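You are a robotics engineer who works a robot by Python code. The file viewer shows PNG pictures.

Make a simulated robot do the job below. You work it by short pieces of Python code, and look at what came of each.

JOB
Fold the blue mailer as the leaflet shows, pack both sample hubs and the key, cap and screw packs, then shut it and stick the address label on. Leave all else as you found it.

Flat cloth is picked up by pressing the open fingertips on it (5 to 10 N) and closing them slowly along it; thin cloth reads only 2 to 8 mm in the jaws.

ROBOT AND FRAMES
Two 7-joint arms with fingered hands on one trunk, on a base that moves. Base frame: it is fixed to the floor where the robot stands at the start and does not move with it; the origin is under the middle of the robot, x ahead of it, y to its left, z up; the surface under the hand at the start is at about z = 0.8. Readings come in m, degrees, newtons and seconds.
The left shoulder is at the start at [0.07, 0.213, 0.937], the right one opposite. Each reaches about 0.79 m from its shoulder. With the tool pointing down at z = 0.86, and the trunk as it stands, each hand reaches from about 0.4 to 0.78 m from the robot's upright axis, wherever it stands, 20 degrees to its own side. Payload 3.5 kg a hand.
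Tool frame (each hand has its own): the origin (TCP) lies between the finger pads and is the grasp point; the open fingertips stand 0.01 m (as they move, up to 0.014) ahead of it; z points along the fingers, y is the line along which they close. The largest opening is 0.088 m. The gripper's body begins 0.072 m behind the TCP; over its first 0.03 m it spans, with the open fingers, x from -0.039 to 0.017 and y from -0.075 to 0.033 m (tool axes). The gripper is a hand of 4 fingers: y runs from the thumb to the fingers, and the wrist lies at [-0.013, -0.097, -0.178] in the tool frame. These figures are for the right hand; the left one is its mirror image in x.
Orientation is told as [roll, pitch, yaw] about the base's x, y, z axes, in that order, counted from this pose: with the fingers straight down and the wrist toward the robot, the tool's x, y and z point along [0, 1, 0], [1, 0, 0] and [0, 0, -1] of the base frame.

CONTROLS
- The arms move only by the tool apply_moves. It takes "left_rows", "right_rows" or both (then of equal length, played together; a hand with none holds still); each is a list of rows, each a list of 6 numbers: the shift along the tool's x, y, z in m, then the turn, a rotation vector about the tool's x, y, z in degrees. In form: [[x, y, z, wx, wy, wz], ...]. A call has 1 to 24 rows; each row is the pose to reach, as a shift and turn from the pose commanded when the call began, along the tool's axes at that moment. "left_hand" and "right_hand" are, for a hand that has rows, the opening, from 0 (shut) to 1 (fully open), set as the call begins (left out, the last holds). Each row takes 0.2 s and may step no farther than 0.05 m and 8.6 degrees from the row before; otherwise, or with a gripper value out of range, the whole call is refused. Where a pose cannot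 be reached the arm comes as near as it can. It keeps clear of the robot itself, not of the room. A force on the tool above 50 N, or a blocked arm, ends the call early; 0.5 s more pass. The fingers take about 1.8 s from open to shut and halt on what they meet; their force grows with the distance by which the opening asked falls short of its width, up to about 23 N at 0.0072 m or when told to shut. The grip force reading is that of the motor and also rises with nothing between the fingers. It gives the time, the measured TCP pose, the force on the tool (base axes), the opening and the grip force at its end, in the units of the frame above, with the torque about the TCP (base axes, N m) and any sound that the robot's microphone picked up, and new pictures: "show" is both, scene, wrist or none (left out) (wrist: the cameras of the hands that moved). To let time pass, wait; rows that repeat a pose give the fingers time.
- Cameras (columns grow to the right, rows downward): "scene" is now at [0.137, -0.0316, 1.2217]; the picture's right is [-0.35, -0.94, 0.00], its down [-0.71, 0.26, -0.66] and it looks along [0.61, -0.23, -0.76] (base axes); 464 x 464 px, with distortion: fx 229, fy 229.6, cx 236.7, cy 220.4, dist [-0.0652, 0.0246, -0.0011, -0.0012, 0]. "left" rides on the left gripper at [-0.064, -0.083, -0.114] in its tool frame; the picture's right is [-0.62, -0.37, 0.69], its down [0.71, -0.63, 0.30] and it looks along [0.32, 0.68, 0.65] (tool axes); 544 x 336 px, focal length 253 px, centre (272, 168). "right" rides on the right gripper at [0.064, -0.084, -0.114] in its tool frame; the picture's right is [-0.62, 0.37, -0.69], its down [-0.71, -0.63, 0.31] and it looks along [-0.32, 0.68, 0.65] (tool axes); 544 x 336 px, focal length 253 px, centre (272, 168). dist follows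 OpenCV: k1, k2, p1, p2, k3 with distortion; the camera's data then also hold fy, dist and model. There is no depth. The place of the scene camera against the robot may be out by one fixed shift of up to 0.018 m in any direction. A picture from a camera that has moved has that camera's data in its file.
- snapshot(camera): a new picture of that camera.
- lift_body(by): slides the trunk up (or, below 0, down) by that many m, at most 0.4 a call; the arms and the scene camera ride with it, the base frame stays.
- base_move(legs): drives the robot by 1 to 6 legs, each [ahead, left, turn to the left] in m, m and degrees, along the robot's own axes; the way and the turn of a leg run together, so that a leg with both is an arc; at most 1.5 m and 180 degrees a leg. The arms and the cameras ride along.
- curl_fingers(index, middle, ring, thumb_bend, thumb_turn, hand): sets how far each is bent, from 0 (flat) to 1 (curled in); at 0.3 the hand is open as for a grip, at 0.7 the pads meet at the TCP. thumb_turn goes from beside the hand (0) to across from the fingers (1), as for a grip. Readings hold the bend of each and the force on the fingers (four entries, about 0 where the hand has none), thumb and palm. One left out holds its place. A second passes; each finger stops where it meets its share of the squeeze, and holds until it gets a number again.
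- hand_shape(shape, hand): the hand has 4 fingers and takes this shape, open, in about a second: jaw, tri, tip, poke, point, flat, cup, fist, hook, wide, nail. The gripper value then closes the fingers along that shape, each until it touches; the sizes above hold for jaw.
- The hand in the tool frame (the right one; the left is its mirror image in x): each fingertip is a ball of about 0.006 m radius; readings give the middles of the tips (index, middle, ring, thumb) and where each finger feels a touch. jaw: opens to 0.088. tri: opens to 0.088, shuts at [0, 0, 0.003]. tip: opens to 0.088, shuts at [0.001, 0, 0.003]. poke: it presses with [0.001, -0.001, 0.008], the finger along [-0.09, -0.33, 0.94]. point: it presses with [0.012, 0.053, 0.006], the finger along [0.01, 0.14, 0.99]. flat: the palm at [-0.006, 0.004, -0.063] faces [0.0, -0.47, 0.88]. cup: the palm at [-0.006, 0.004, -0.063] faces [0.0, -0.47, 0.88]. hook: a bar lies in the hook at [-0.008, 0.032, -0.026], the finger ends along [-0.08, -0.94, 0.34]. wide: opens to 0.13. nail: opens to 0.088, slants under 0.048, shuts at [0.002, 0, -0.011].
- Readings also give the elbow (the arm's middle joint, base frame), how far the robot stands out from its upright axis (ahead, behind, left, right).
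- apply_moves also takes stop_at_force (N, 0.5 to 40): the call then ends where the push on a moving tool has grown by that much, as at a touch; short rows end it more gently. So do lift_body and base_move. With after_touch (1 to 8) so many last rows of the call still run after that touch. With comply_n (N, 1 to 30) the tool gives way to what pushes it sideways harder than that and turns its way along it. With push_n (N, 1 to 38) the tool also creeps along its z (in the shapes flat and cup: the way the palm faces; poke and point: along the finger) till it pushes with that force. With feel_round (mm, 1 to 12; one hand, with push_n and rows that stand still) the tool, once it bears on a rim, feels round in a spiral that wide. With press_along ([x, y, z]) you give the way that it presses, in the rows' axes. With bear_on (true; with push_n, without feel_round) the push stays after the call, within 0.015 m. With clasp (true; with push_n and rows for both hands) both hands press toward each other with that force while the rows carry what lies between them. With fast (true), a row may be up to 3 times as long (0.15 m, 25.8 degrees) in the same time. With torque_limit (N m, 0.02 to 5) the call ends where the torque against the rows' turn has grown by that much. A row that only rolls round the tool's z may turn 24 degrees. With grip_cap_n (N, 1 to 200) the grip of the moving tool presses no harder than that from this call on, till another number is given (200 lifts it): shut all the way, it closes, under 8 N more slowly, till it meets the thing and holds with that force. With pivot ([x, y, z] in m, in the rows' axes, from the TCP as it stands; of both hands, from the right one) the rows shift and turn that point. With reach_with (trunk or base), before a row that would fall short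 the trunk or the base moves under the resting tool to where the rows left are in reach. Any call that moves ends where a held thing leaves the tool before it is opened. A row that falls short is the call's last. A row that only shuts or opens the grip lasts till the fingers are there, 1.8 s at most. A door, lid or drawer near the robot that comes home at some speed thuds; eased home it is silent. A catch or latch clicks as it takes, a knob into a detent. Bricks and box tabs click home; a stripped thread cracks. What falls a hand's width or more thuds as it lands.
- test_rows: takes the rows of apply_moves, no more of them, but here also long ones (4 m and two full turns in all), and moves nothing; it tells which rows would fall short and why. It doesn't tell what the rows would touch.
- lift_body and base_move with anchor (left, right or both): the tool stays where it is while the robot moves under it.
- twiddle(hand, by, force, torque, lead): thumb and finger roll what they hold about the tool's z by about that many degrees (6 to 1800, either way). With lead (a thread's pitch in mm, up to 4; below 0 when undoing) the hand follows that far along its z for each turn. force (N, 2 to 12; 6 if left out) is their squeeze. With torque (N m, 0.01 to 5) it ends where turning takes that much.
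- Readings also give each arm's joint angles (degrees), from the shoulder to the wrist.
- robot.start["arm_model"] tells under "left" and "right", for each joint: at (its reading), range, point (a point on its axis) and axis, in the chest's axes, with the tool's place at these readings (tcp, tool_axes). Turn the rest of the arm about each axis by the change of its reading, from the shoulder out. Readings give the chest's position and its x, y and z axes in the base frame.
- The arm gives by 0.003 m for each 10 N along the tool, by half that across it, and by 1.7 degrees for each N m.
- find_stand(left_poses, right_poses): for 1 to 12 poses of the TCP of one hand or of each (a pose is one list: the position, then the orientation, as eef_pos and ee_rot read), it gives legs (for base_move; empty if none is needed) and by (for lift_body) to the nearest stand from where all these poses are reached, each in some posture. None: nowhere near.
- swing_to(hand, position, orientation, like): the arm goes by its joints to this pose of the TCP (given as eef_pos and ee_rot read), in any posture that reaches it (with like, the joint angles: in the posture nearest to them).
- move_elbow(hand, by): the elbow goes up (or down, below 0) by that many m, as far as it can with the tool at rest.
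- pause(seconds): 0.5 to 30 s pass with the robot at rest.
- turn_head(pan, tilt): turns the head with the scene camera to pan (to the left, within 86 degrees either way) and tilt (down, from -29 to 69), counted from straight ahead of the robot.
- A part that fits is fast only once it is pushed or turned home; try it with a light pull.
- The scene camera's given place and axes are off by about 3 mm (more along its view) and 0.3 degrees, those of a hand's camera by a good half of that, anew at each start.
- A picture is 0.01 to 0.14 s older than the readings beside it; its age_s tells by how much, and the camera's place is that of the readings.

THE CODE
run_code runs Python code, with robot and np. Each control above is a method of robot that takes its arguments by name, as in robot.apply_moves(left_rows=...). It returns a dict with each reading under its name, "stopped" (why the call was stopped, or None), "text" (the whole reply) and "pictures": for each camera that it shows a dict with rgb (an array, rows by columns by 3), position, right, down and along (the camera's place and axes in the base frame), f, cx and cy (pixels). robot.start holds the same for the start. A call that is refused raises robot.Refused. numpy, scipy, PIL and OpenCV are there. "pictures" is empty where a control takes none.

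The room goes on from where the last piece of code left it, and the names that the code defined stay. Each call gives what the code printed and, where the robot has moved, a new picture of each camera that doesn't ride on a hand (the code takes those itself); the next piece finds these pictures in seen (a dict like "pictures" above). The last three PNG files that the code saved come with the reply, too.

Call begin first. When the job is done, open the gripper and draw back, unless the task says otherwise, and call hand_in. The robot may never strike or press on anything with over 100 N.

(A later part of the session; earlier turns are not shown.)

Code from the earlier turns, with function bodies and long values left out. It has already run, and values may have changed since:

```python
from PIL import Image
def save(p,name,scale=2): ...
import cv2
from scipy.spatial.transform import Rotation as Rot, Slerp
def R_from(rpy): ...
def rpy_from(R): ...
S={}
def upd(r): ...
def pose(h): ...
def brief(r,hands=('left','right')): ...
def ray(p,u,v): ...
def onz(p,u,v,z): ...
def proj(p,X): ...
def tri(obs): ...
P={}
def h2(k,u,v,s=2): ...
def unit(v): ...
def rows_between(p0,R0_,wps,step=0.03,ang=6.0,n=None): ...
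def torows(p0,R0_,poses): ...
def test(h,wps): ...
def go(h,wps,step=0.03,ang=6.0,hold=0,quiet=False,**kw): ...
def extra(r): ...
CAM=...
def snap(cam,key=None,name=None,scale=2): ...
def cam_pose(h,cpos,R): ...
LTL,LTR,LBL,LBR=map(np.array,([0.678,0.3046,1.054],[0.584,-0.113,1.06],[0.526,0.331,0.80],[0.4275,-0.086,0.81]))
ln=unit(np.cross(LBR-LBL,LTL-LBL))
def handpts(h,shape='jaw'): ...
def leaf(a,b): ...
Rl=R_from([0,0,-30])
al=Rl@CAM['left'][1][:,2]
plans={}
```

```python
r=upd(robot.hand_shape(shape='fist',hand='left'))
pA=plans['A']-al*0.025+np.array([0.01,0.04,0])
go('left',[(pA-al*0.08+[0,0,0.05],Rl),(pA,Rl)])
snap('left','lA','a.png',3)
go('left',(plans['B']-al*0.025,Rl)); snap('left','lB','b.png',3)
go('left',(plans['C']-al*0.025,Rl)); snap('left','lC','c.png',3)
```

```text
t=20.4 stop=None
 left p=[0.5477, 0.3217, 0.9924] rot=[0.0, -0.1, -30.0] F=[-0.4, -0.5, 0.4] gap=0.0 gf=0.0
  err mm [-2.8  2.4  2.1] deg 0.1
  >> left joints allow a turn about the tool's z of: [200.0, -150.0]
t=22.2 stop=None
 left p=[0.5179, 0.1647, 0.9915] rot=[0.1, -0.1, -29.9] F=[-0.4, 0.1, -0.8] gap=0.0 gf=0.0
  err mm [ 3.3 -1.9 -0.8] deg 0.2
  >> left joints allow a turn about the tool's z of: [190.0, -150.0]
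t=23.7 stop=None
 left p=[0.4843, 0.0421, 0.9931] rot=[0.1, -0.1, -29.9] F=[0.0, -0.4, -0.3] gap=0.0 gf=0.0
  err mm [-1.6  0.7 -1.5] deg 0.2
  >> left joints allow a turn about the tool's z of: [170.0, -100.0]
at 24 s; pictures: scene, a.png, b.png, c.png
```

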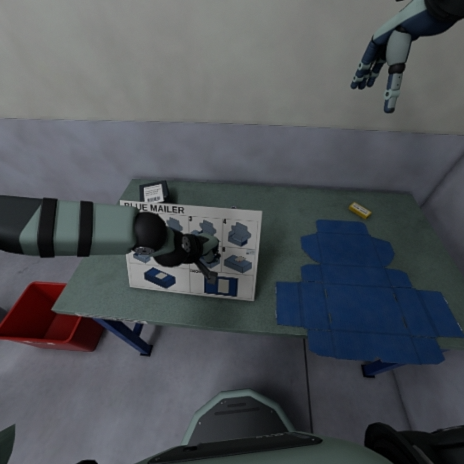

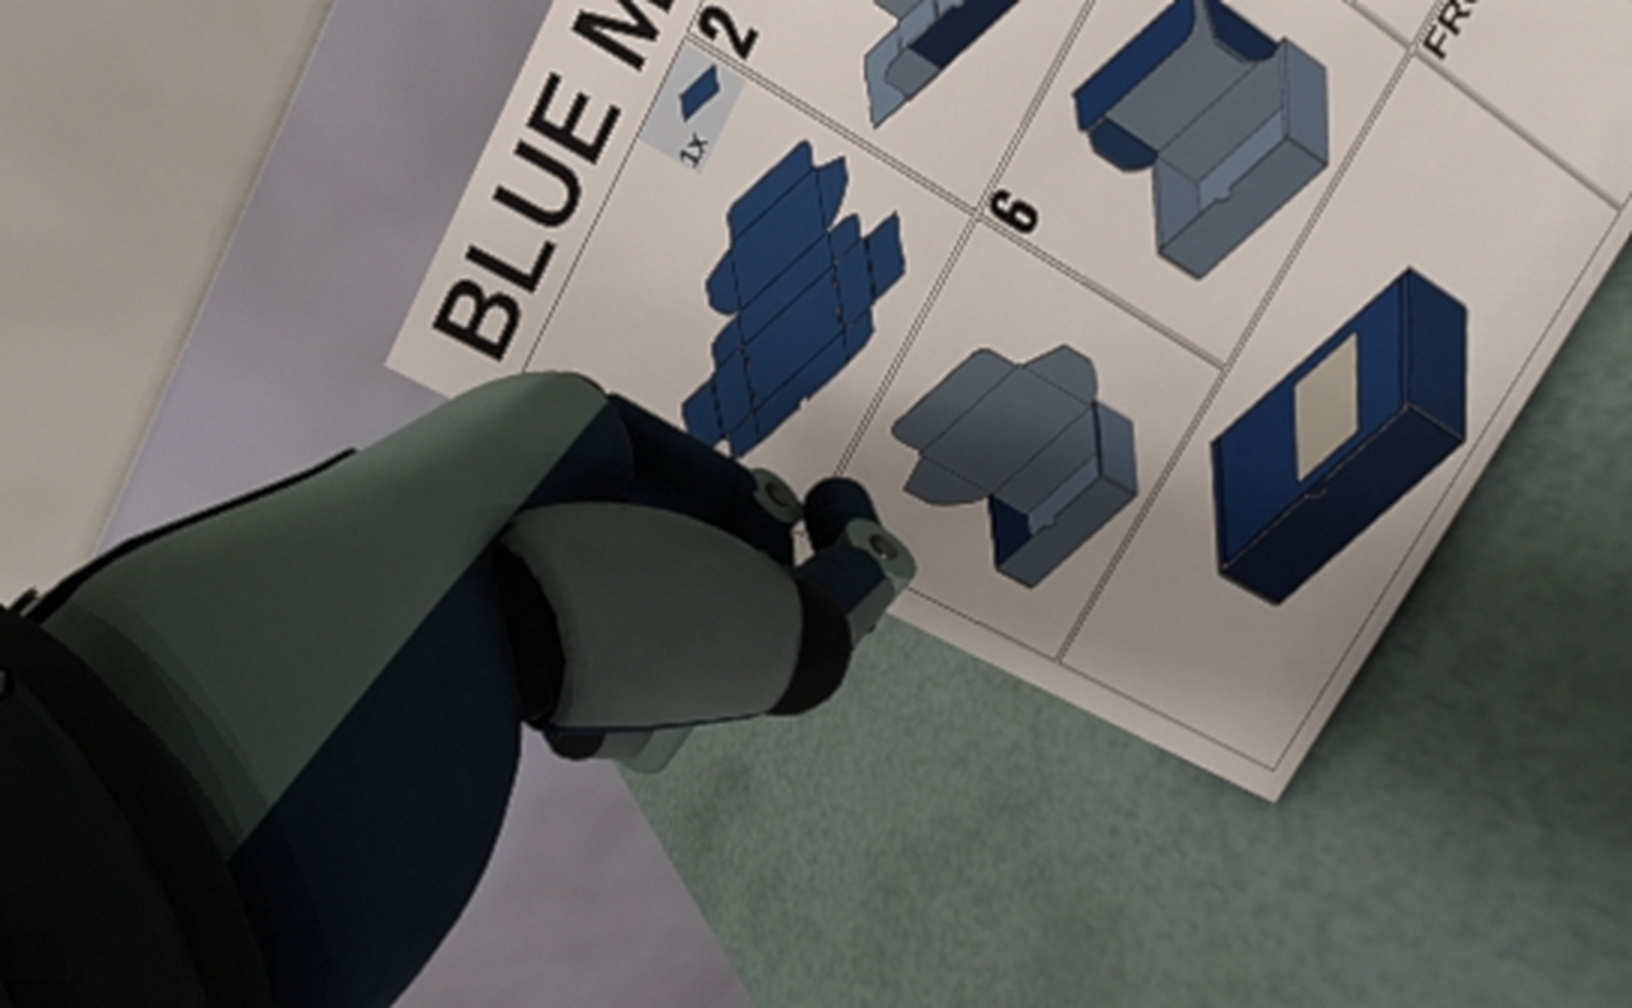

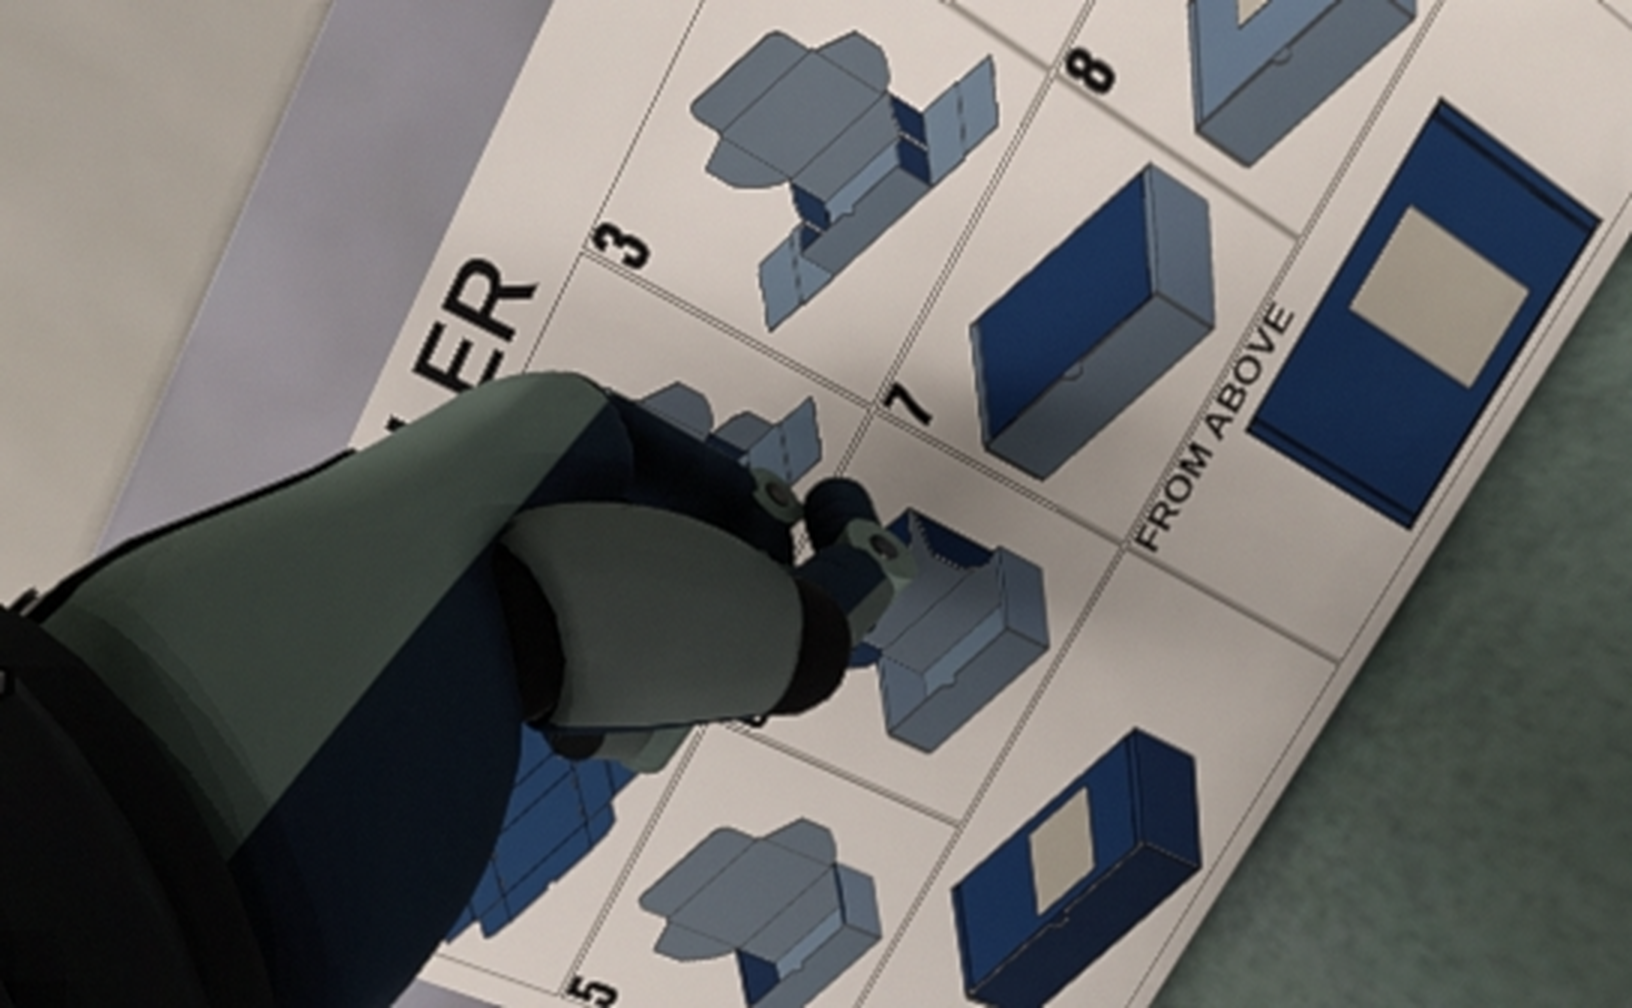

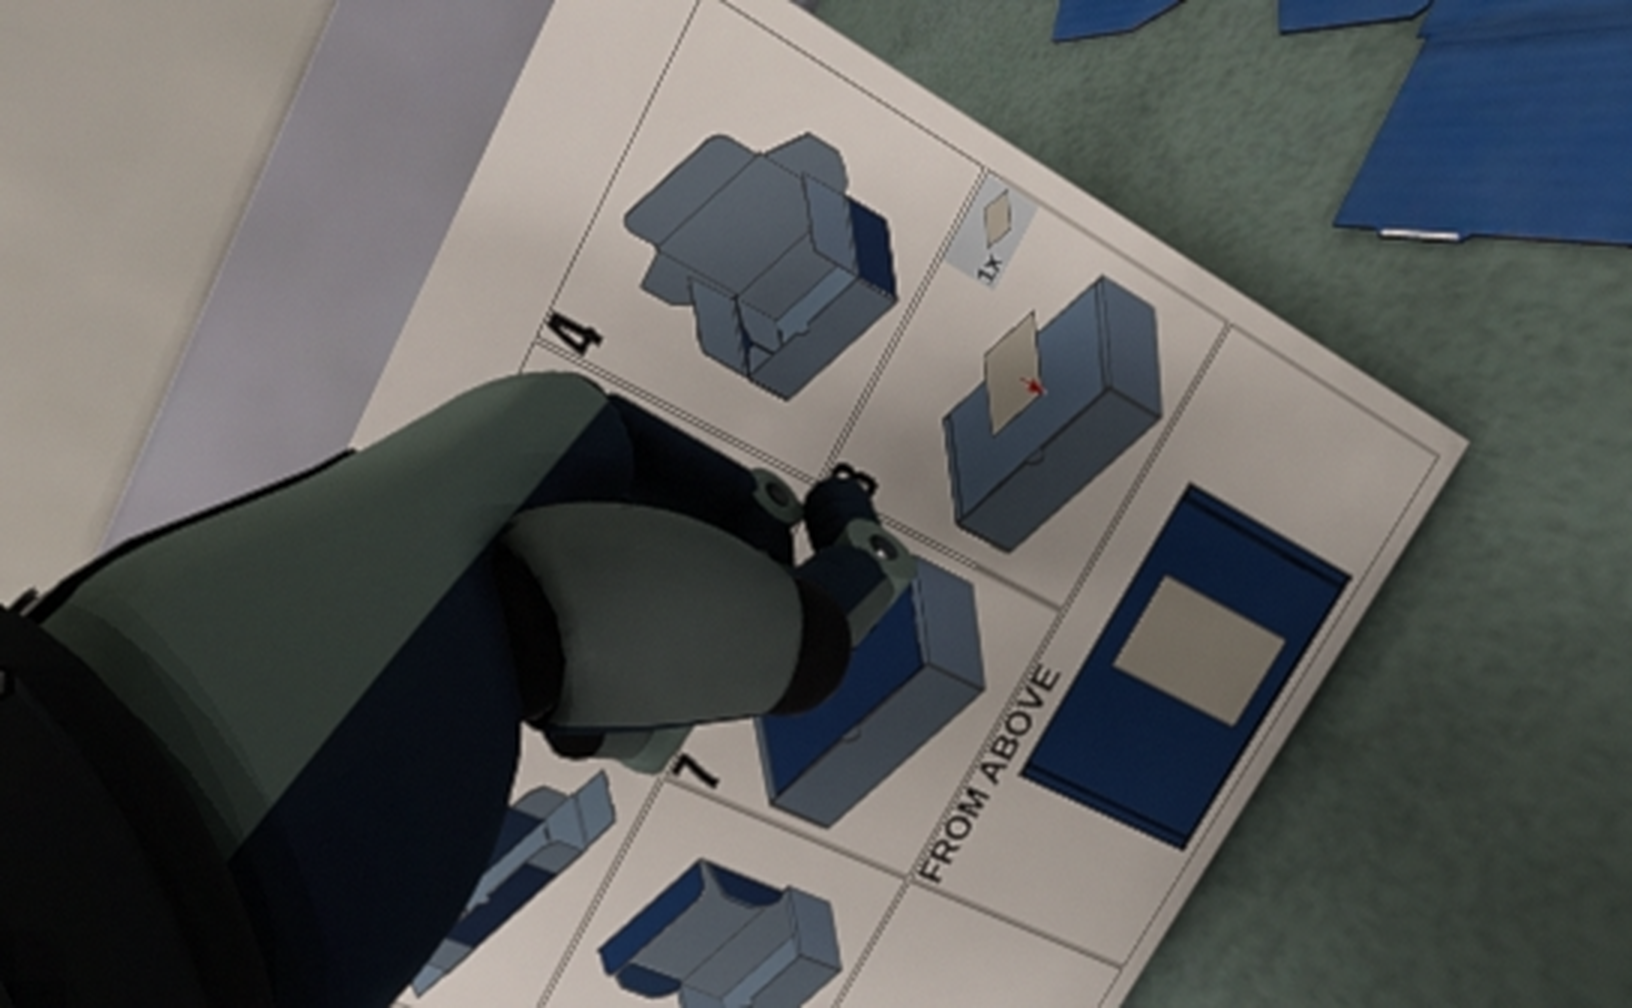

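```python
C={}
def sync(wait=0.5):
    r=upd(robot.pause(seconds=wait))
    for h in('left','right'): C[h]=pose(h)
    return r
sync()
def test(h,wps):
    p0,Rr=C[h]
    t=robot.test_rows(**{h+'_rows':torows(p0,Rr,[(np.array(p,float),R) for p,R in wps])})
    return t['text']
LOG=[]
def play(seqs,quiet=False,**kw):
    """seqs: {hand:[abs poses]} equal length"""
    hs=list(seqs); n=len(seqs[hs[0]]); i=0
    while i<n:
        a={h+'_rows':torows(*C[h],seqs[h][i:i+24]) for h in hs}
        r=upd(robot.apply_moves(**a,**kw)); j=min(n,i+24)
        for h in hs: C[h]=(np.array(seqs[h][j-1][0]),seqs[h][j-1][1])
        short='short' in r['text'] or 'reach' in r['text']
        if r['stopped'] or short or any(k in kw for k in('push_n','comply_n')):
            for h in hs: C[h]=pose(h)
            if r['stopped'] or short: break
        if j<n: extra(r,True)
        i=j
    if not quiet or r['stopped']:
        print('t=%.1f stop=%s'%(r['clock'],r['stopped']))
        for h in hs:
            e=pose(h)[0]-np.array(seqs[h][-1][0]); ea=np.degrees(np.linalg.norm(Rot.from_matrix(pose(h)[1].T@seqs[h][-1][1]).as_rotvec()))
            print(' %s p=%s rot=%s F=%s gap=%s gf=%s err=%s %.1f'%(h,r[h+'_eef_pos'],r[h+'_ee_rot'],r[h+'_contact_force'],r[h+'_finger_gap'],r[h+'_grasp_force'],np.round(e*1000,1),ea))
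    extra(r,True)
    return r
def extra(r,q=False):
    known=('clock','left_','right_','trunk travel','robot x','stands out','chest ','head pan','left joints allow','right joints allow')
    for line in r['text'].split('\n'):
        if line.strip() and not line.startswith(known): print('  >>',line)
def go(h,wps,step=0.03,ang=6.0,hold=0,quiet=False,**kw):
    if isinstance(wps,tuple): wps=[wps]
    ps=rows_between(*C[h],wps,step,ang); ps+=[ps[-1]]*hold
    return play({h:ps},quiet,**kw)
go('left',[(C['left'][0]+[-0.02,0,0.2],Rl)])
Rv=R_from([0,30,0])
print(Rv@CAM['left'][1][:,2])
print(test('left',[(np.array([0.68,0.25,1.22]),Rv)]))
```

```text
t=26.6 stop=None
 left p=[0.464, 0.0418, 1.1933] rot=[0.0, 0.2, -29.9] F=[0.5, 0.5, 0.3] gap=0.0 gf=0.1 err=[-0.3  0.1  0.2] 0.2
[ 0.2676  0.3254 -0.9069]
left hand would fall short: row 1 (row 1: the arm is stretched; short by 0.049 m and 7.0 degrees; no clear posture reaches the last pose from here; it does with the base 0.1 m ahead and 0.0 to the left; it does with the tool turned by [0.0, -30.0, 0.0] degrees about the base axes; with reach_with the robot looks for a place from which the rows are in reach)
left fingertips at the last pose, as now bent (base frame): [[0.701, 0.245, 1.264], [0.7, 0.257, 1.265], [0.701, 0.27, 1.27], [0.703, 0.232, 1.226]]
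at 27 s; pictures: scene
```

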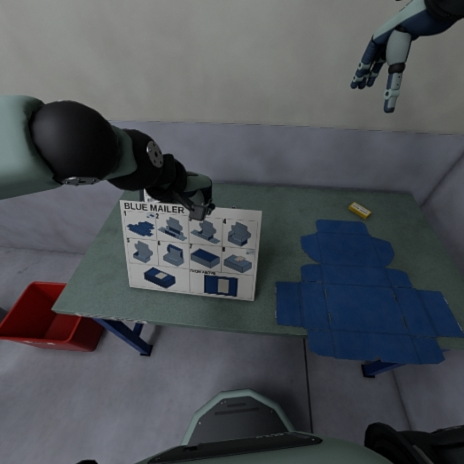

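```python
r=upd(robot.hand_shape(shape='fist',hand='right'))
Rv=R_from([0,0,70])
print(Rv@CAM['right'][1][:,2])
tp=np.array([0.70,-0.18,1.2])
print(test('right',[(tp,Rv)]))
```

```text
[ 0.5376  0.53   -0.6558]
right hand would fall short: row 1 (row 1: the arm is stretched; short by 0.041 m and 10.0 degrees; no clear posture reaches the last pose from here; it does with the base 0.1 m ahead and 0.0 to the left; it does with the tool turned by [13.0, -27.0, 0.0] degrees about the base axes; with reach_with the robot looks for a place from which the rows are in reach)
right fingertips at the last pose, as now bent (base frame): [[0.693, -0.18, 1.246], [0.704, -0.186, 1.245], [0.716, -0.194, 1.246], [0.688, -0.155, 1.216]]
at 28 s; pictures: scene
```

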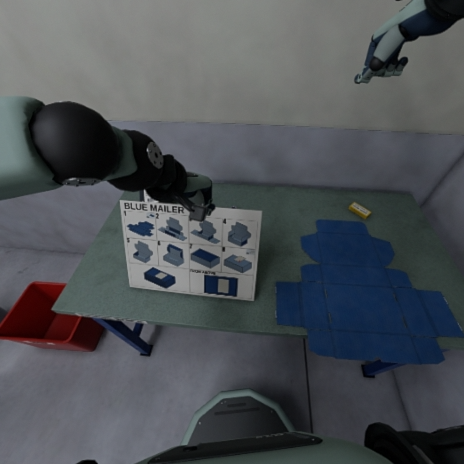

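```python
th=np.radians(-12); Rb=Rot.from_euler('z',th).as_matrix()
def B(x): return Rb.T@np.array(x)
X,e=tri([h2('s2',540,80),h2('s3',293,378),h2('s5',928,275)]);print(X,e,B(X))
z=X[2]
for k,u,v in(('s3',900,415),('s3',620,386),('s2',735,113),('s2',100,128),('s5',400,247),('s5',50,236)):
    print(k,B(onz(*h2(k,u,v),z)))
print('floor wall', B(onz(*h2('s3',900,925),0)),B(onz(*h2('s3',700,850),0)),B(onz(*h2('s2',900,800),0)))
print('base front',onz(*h2('s5',480,780),0.2),onz(*h2('s0',240*2,376*2),0.2),tri([h2('s5',497,780),h2('s1',492,868),h2('s0',240*2,376*2)]))
AM=robot.start['arm_model']
def fk(h,q,full=False):
    m=AM[h]; T=np.eye(4); pts=[];axs=[]
    for i in range(7):
        a=unit(m['axis'][i]);pt=np.array(m['point'][i])
        pts.append(T[:3,:3]@pt+T[:3,3]);axs.append(T[:3,:3]@a)
        Rj=Rot.from_rotvec(a*np.radians(q[i]-m['at'][i])).as_matrix()
        Tj=np.eye(4);Tj[:3,:3]=Rj;Tj[:3,3]=pt-Rj@pt;T=T@Tj
    p=T[:3,:3]@np.array(m['tcp'])+T[:3,3]; R=T[:3,:3]@np.array(m['tool_axes']).T
    return (p,R,np.array(pts),np.array(axs)) if full else (p,R)
def chest(): return np.array(S['chest position']),np.array(S['chest axes']).T
for h in('left','right'):
    cp,cR=chest();p,R=fk(h,S[h+'_joint angles']);print(cp+cR@p,pose(h)[0],rpy_from(cR@R),S[h+'_joint angles'],S[h+'_elbow'])
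print(S['stands out'])
```

```text
[ 0.8698 -0.984   1.0783] [0.03148609322582759, 0.04055594582483951, 0.022087253188491855] [ 1.0554 -0.7816  1.0783]
s3 [-0.107  -0.9888  1.0783]
s3 [ 0.3194 -0.9385  1.0783]
s2 [ 0.702  -0.9846  1.0783]
s2 [ 1.1748 -0.0035  1.0783]
s5 [1.0682 0.2932 1.0783]
s5 [1.0482 1.1198 1.0783]
floor wall [-0.3764 -1.0066  0.    ] [-0.0101 -0.9193  0.    ] [-0.2804 -0.8876  0.    ]
base front [ 0.246  -0.0327  0.2   ] [ 0.2353 -0.0817  0.2   ] (array([0.0769, 0.0173, 2.0124]), [0.03061393914104991, 0.01896227149852867, 0.01885585804126924])
[0.4618 0.0424 1.1942] [0.4646 0.041  1.1932] [ -0.0236   0.3171 -29.8453] [142.3, 27.3, 66.3, 114.0, 52.3, -11.0, -26.6] [0.2454, 0.3275, 1.447]
[ 0.5034 -0.244   1.3965] [ 0.506  -0.2463  1.3957] [0.035  0.0004 0.0642] [168.3, 20.1, 33.2, 75.3, 61.1, -46.7, -42.4] [0.1494, -0.2997, 1.5096]
[0.542, 0.265, 0.392, 0.374]
at 28 s; pictures: none, as the robot has not moved
```

```python
r=upd(robot.base_move(legs=[[0,0,-12.2],[0,-0.32,0]])); extra(r); print(r['robot x, y, heading'])
r=upd(robot.turn_head(pan=0,tilt=50)); P['s6']=r['pictures']['scene']; save(P['s6'],'a.png')
r=upd(robot.turn_head(pan=-45,tilt=45)); P['s7']=r['pictures']['scene']; save(P['s7'],'b.png')
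r=upd(robot.turn_head(pan=0,tilt=50))
r=sync(); brief(r)
snap('right','r6','c.png')
```

```text
[-0.0698, -0.314, -12.1]
t=36.4 stop=None
 left p=[0.3956, -0.3665, 1.1921] rot=[-0.2, 0.3, -41.7] F=[-0.2, -0.2, 0.1] gap=0.0 gf=0.1
 right p=[0.3778, -0.656, 1.3935] rot=[0.0, 0.1, -11.9] F=[-0.3, 0.4, 0.3] gap=0.0 gf=0.1
at 36 s; pictures: scene, a.png, b.png, c.png
```

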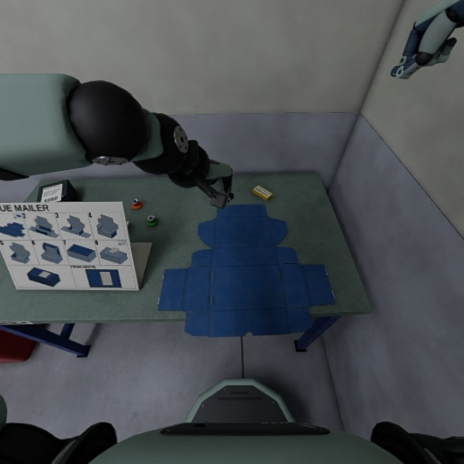

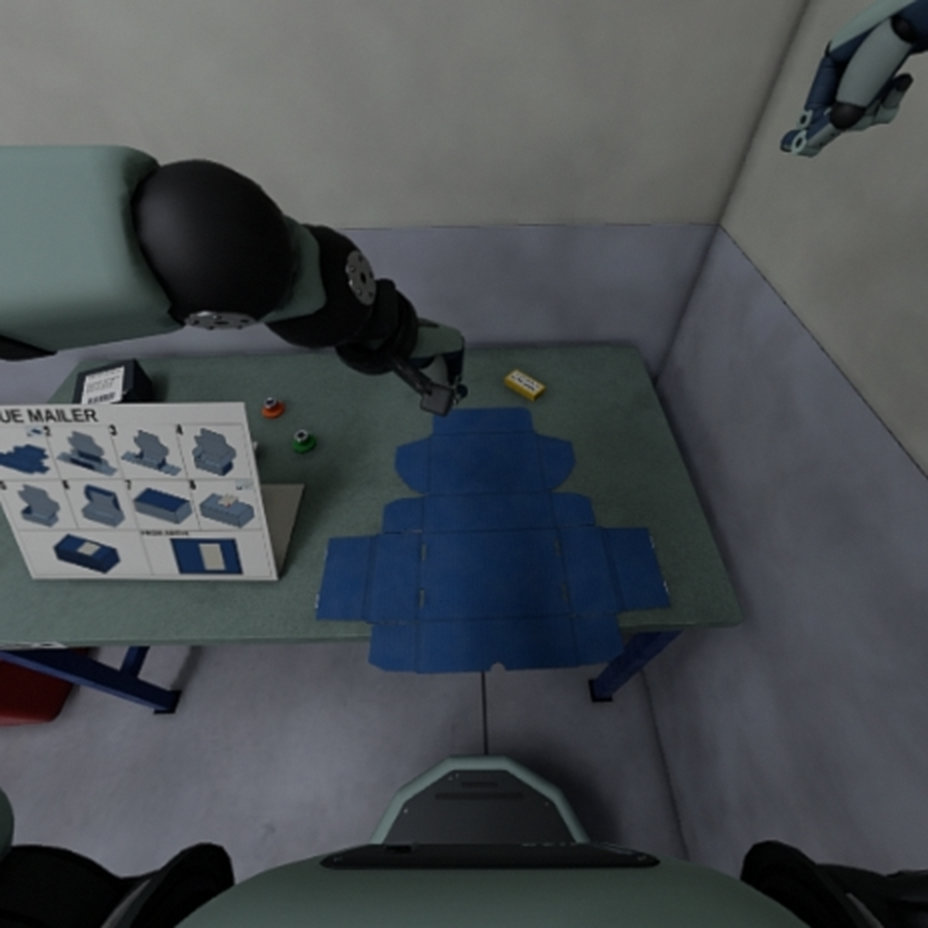

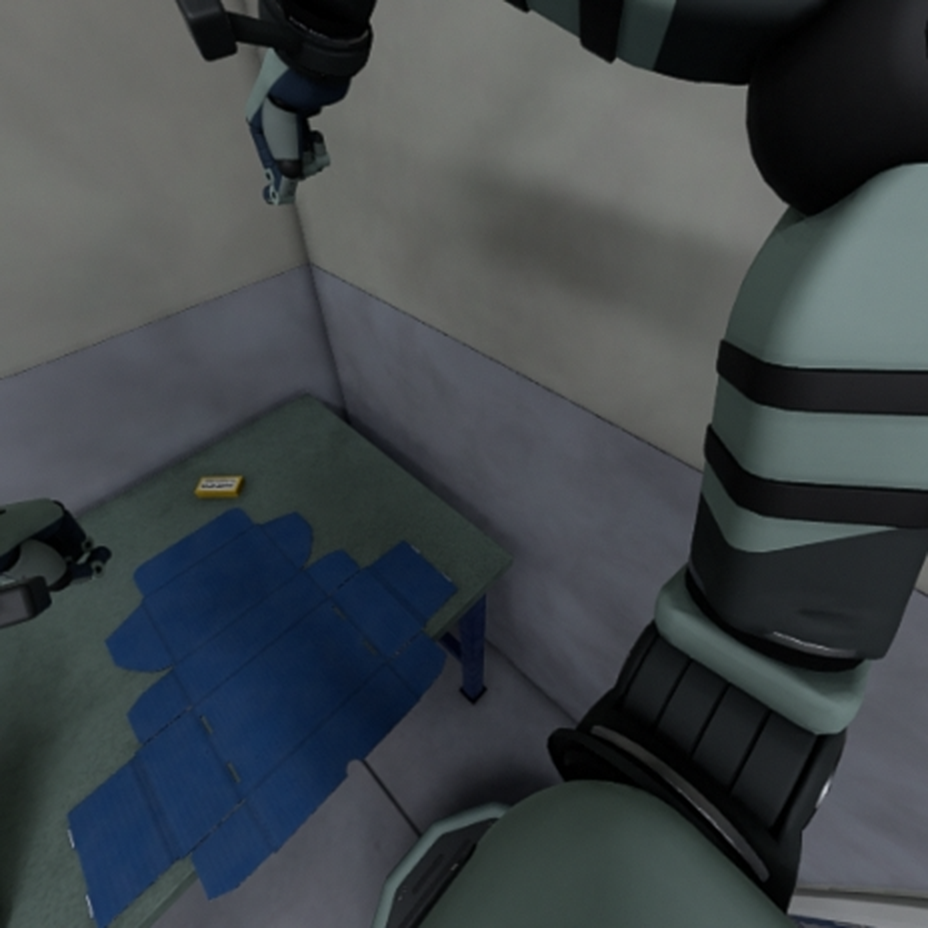

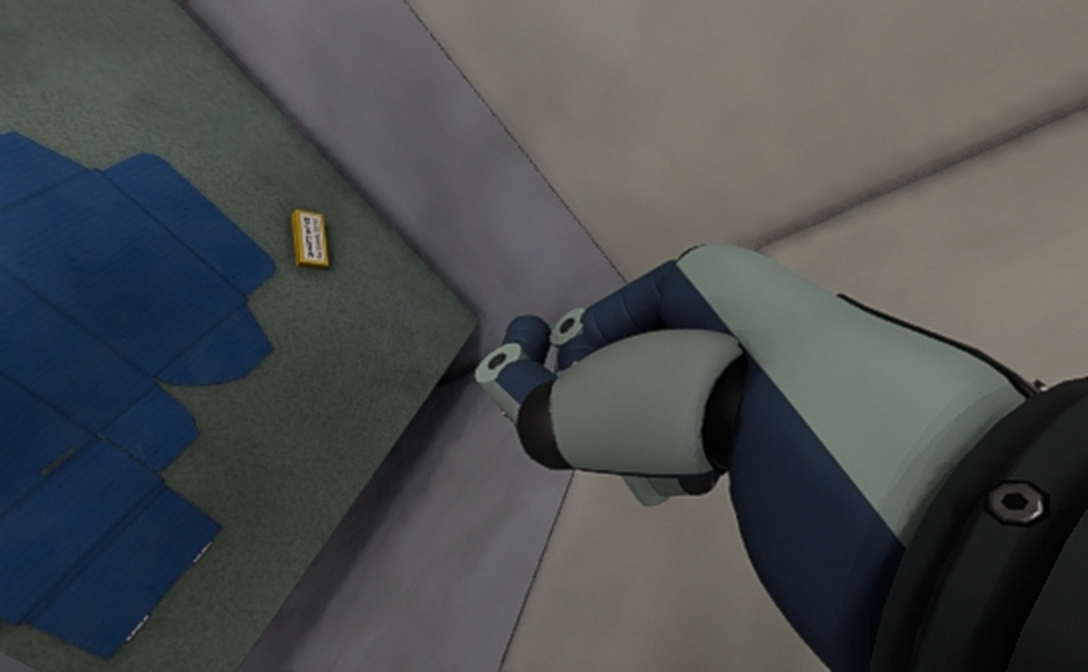

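```python
def convpic(p):
    if p.get('conv'): return p
    q=dict(p)
    for k in('position','right','down','along'): q[k]=Rb.T@np.array(p[k])
    q['conv']=True
    return q
for k in P: P[k]=convpic(P[k])
def upd(r):
    for h in('left','right'):
        for k in('_eef_pos','_contact_force','_torque','_elbow'):
            if h+k in r: r[h+k]=np.round(Rb.T@np.array(r[h+k],float),4 if k=='_eef_pos' else 2)
        if h+'_ee_rot' in r: r[h+'_ee_rot']=np.round(rpy_from(Rb.T@R_from(r[h+'_ee_rot'])),1)
    if 'chest position' in r:
        r['chest position']=Rb.T@np.array(r['chest position']); r['chest axes']=(Rb.T@np.array(r['chest axes']).T).T
    for k in r.get('pictures',{}): r['pictures'][k]=convpic(r['pictures'][k])
    for k,v in r.items():
        if k not in('pictures','text'): S[k]=v
    return r
def snap(cam,key=None,name=None,scale=2):
    p=convpic(robot.snapshot(camera=cam)['pictures'][cam])
    if key: P[key]=p
    if name: save(p,name,scale)
    return p
sync()
def ortho(p,z,xr,yr,res=0.001,name=None,grid=0.05,gain=1.0):
    xs=np.arange(xr[1],xr[0],-res); ys=np.arange(yr[1],yr[0],-res)
    Xg,Yg=np.meshgrid(xs,ys,indexing='ij')
    pts=np.stack([Xg.ravel(),Yg.ravel(),np.full(Xg.size,z)],1)
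    uv=proj(p,pts).astype(np.float32).reshape(len(xs),len(ys),2)
    behind=((pts-p['position'])@p['along']).reshape(Xg.shape)<0.02
    uv[behind]=-10
    im=cv2.remap(p['rgb'],uv[...,0],uv[...,1],cv2.INTER_CUBIC)
    im=np.clip(im.astype(float)*gain,0,255).astype(np.uint8)
    if grid:
        for x in np.arange(np.ceil(xr[0]/grid)*grid,xr[1],grid):
            r_=int(round((xr[1]-x)/res)); cv2.putText(im,'%.2f'%x,(2,r_-2),cv2.FONT_HERSHEY_SIMPLEX,0.4,(255,255,0),1)
            for y in np.arange(np.ceil(yr[0]/grid)*grid,yr[1],grid):
                c=int(round((yr[1]-y)/res)); cv2.drawMarker(im,(c,r_),(255,255,0),cv2.MARKER_CROSS,5,1)
        for y in np.arange(np.ceil(yr[0]/grid)*grid,yr[1],grid):
            c=int(round((yr[1]-y)/res)); cv2.putText(im,'%.2f'%y,(c-16,12),cv2.FONT_HERSHEY_SIMPLEX,0.38,(255,255,0),1)
    if name: Image.fromarray(im).save(name)
    return im
ortho(P['s6'],0.8,(0.2,1.1),(-0.9,0.3),0.001,'a.png',0.1,1.5)
ortho(P['r6'],0.8,(0.2,1.1),(-0.9,0.3),0.001,'b.png',0.1,1.5)
X,e=tri([h2('s2',540,80),h2('s6',720,225),h2('s7',310,262)]);print(X,e)
print(onz(*h2('s6',680,850),0),onz(*h2('s6',650,700),0),onz(*h2('s7',570,715),0))
for h in C: print(C[h][0],rpy_from(C[h][1]))
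print(S['chest position'])
```

```text
[ 1.0726 -0.823   1.0985] [0.0010270121263331628, 0.002916185844763298, 0.002832193054732985]
[ 0.0576 -0.8444  0.    ] [ 0.4023 -0.8465  0.    ] [ 0.1719 -0.847   0.    ]
[ 0.4632 -0.2762  1.1921] [ -0.2   0.3 -29.7]
[ 0.5059 -0.5631  1.3935] [-0.   0.1  0.1]
[ 0.0027 -0.3187  1.2377]
at 37 s; pictures: scene, a.png, b.png
```

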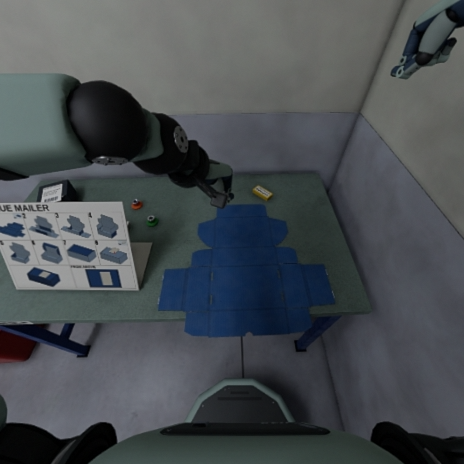

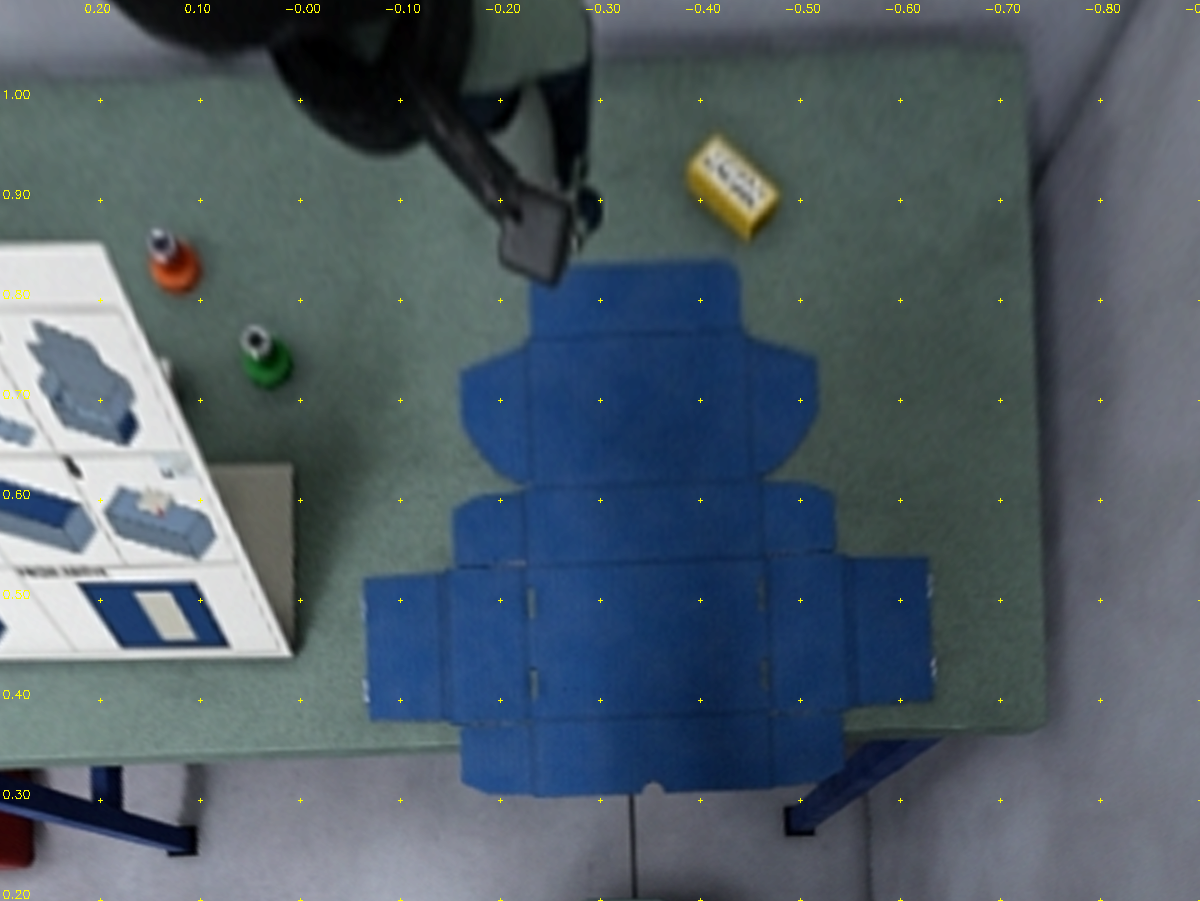

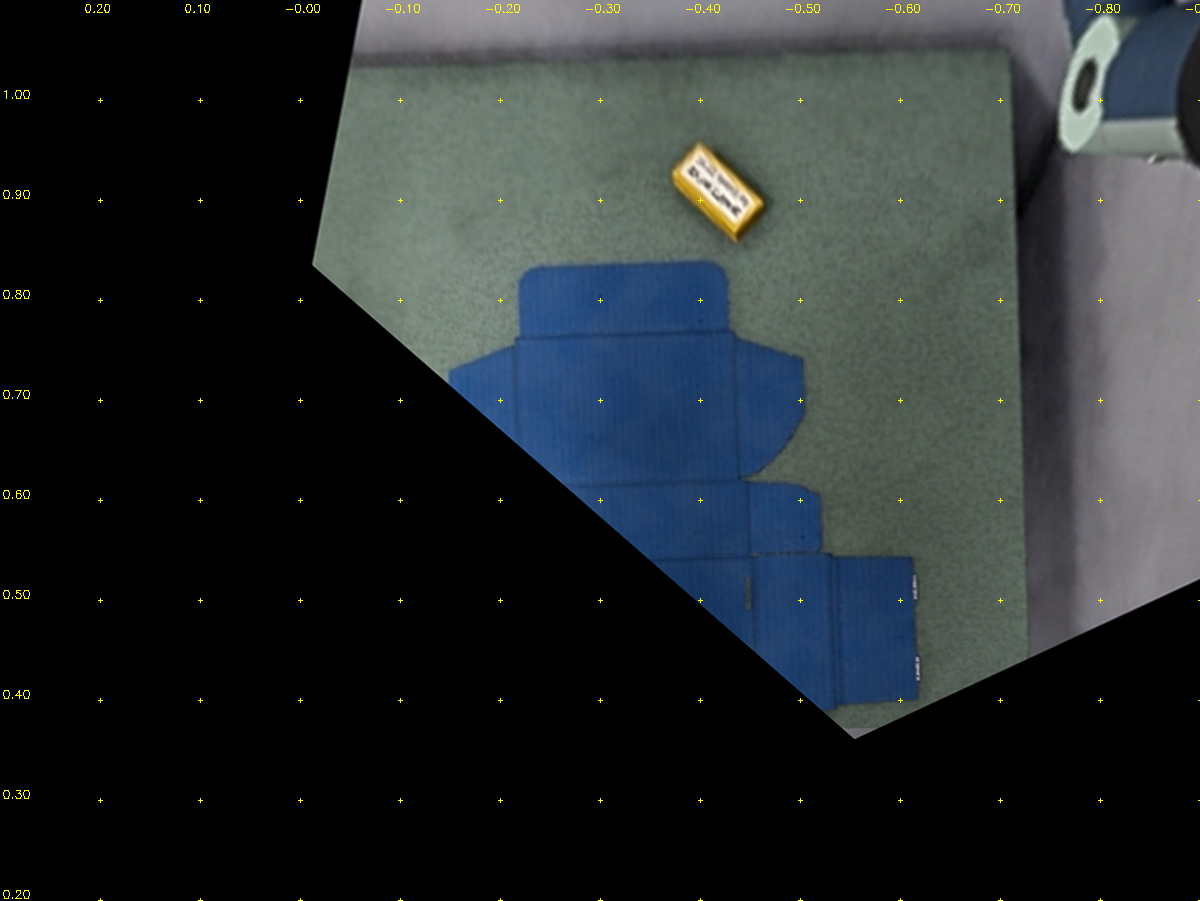

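```python
Rold=Rb.copy(); th=np.radians(-10.1); Rb=Rot.from_euler('z',th).as_matrix()
for k in P:
    for kk in('position','right','down','along'): P[k][kk]=Rb.T@Rold@P[k][kk]
r=upd(robot.base_move(legs=[[0,0,2.0]])); print(r['robot x, y, heading'])
sync(); print(S['chest position'])
go('left',(np.array([0.40,-0.05,1.2]),R_from([0,0,0])))
Rv=R_from([0,25,0])
print(Rv@CAM['right'][1][:,2])
for tp in ([0.47,-0.50,1.0],[0.55,-0.38,1.0],[0.47,-0.2,1.0]):
    print(test('right',[(np.array(tp),Rv)]))
```

```text
[-0.0683, -0.3111, -9.6]
[-0.0088 -0.3197  1.2377]
t=40.7 stop=None
 left p=[ 0.4    -0.0521  1.1978] rot=[-0.1  0.1  0.1] F=[0.4  0.58 0.2 ] gap=0.0 gf=0.1 err=[ 0.  -2.1 -2.2] 0.2
[ 0.3409 -0.3239 -0.8825]
every row is in reach
right fingertips at the last pose, as now bent (base frame): [[0.391, -0.574, 1.046], [0.387, -0.585, 1.047], [0.385, -0.598, 1.052], [0.396, -0.562, 1.008]]
every row is in reach
right fingertips at the last pose, as now bent (base frame): [[0.49, -0.469, 1.045], [0.487, -0.481, 1.047], [0.484, -0.494, 1.052], [0.496, -0.457, 1.008]]
every row is in reach
right fingertips at the last pose, as now bent (base frame): [[0.442, -0.278, 1.045], [0.439, -0.29, 1.047], [0.437, -0.303, 1.051], [0.448, -0.266, 1.008]]
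at 41 s; pictures: scene
```

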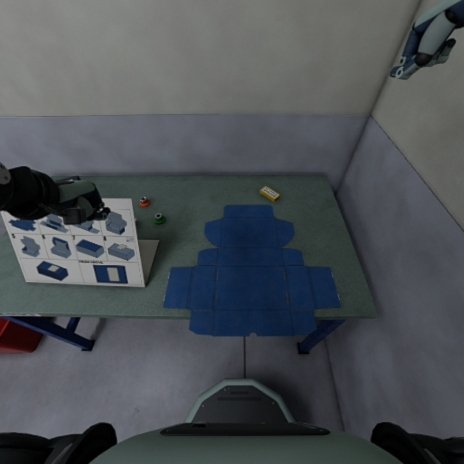

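```python
go('right',(np.array([0.45,-0.50,0.95]),Rv),hold=3); snap('right','rA','a.png')
go('right',(np.array([0.45,-0.27,0.95]),Rv),hold=3); snap('right','rB','b.png')
go('right',(np.array([0.62,-0.38,0.97]),R_from([0,10,0])),hold=3); snap('right','rC','c.png')
```

```text
t=44.6 stop=None
 right p=[ 0.4486 -0.5012  0.9484] rot=[ 0.1 24.8  0.3] F=[ 0.14  0.33 -0.1 ] gap=0.0 gf=0.0 err=[-1.4 -1.2 -1.6] 0.3
t=47.5 stop=None
 right p=[ 0.4469 -0.2711  0.9496] rot=[ 0.1 24.8  0.3] F=[0.1  0.02 0.2 ] gap=0.0 gf=0.0 err=[-3.1 -1.1 -0.4] 0.3
t=49.6 stop=None
 right p=[ 0.618  -0.3797  0.9706] rot=[ 0.  10.1  0.3] F=[ 0.6   0.62 -0.1 ] gap=0.0 gf=0.2 err=[-2.   0.3  0.6] 0.3
at 50 s; pictures: scene, a.png, b.png, c.png
```

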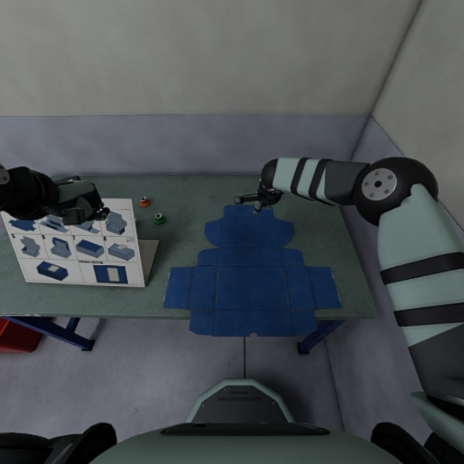

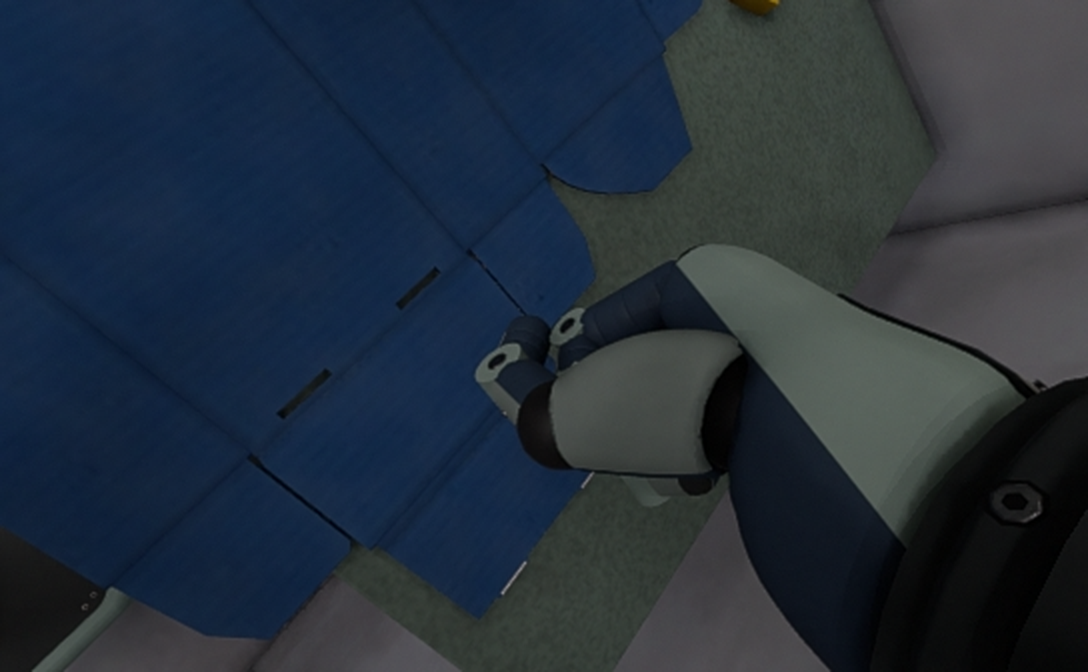

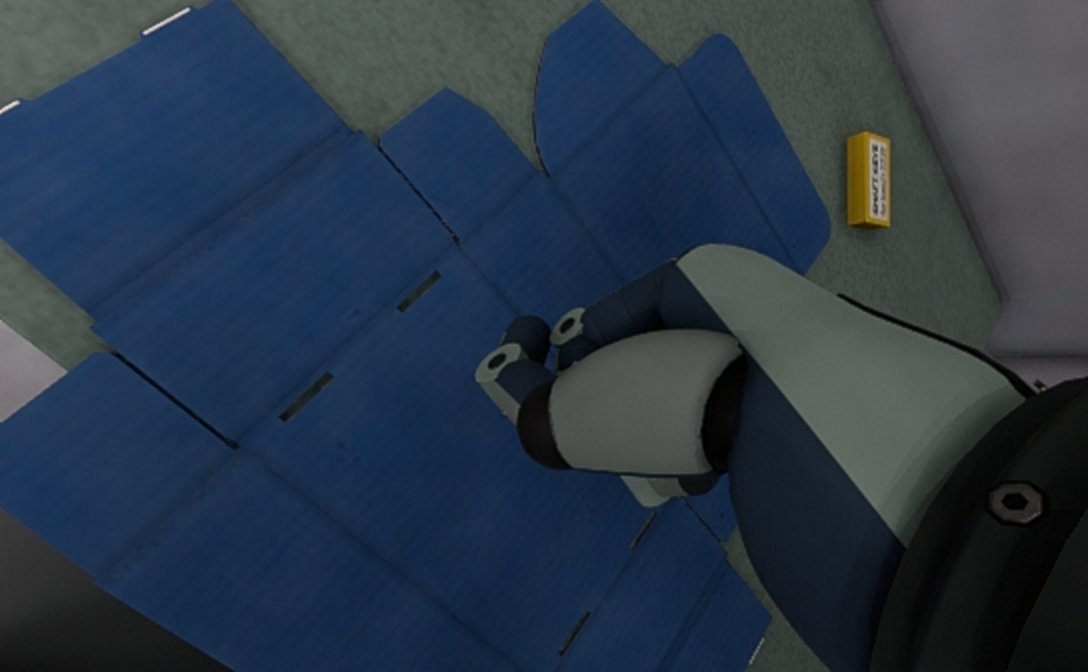

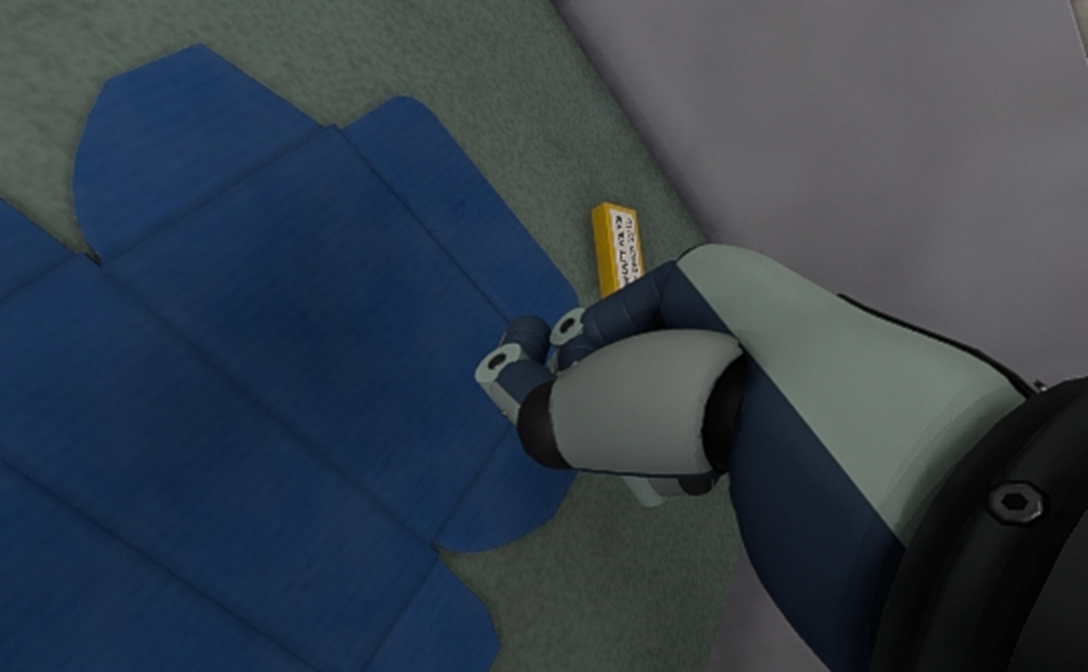

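```python
print(tri([h2('rA',545,168),h2('rC',435,545)]))
print(tri([h2('rB',548,175),h2('rC',98,262)]))
print(tri([h2('rB',670,63),h2('rC',335,124)]))
print(tri([h2('rA',280,416),h2('rB',561,655)]))
print(tri([h2('rB',598,0),h2('rC',203,43)]))
ortho(P['rA'],0.802,(0.28,0.86),(-0.66,-0.2),0.0005,'a.png',0.05,2)
ortho(P['rB'],0.802,(0.28,0.86),(-0.5,-0.04),0.0005,'b.png',0.05,2)
ortho(P['rC'],0.802,(0.5,1.0),(-0.58,-0.12),0.0005,'c.png',0.05,2)
```

```text
(array([ 0.6098, -0.4643,  0.8009]), [0.0002848190065298085, 0.0002848190065297497])
(array([ 0.6096, -0.2372,  0.7979]), [0.0014585936249501663, 0.0014585936249503235])
(array([ 0.765 , -0.2381,  0.7911]), [0.00037002920089412454, 0.0003700292008940143])
(array([ 0.397 , -0.4653,  0.8019]), [0.0002477854060302609, 0.0002477854060302291])
(array([ 0.7291, -0.1719,  0.7983]), [4.888277141068584e-05, 4.888277141075712e-05])
at 50 s; pictures: a.png, b.png, c.png
```

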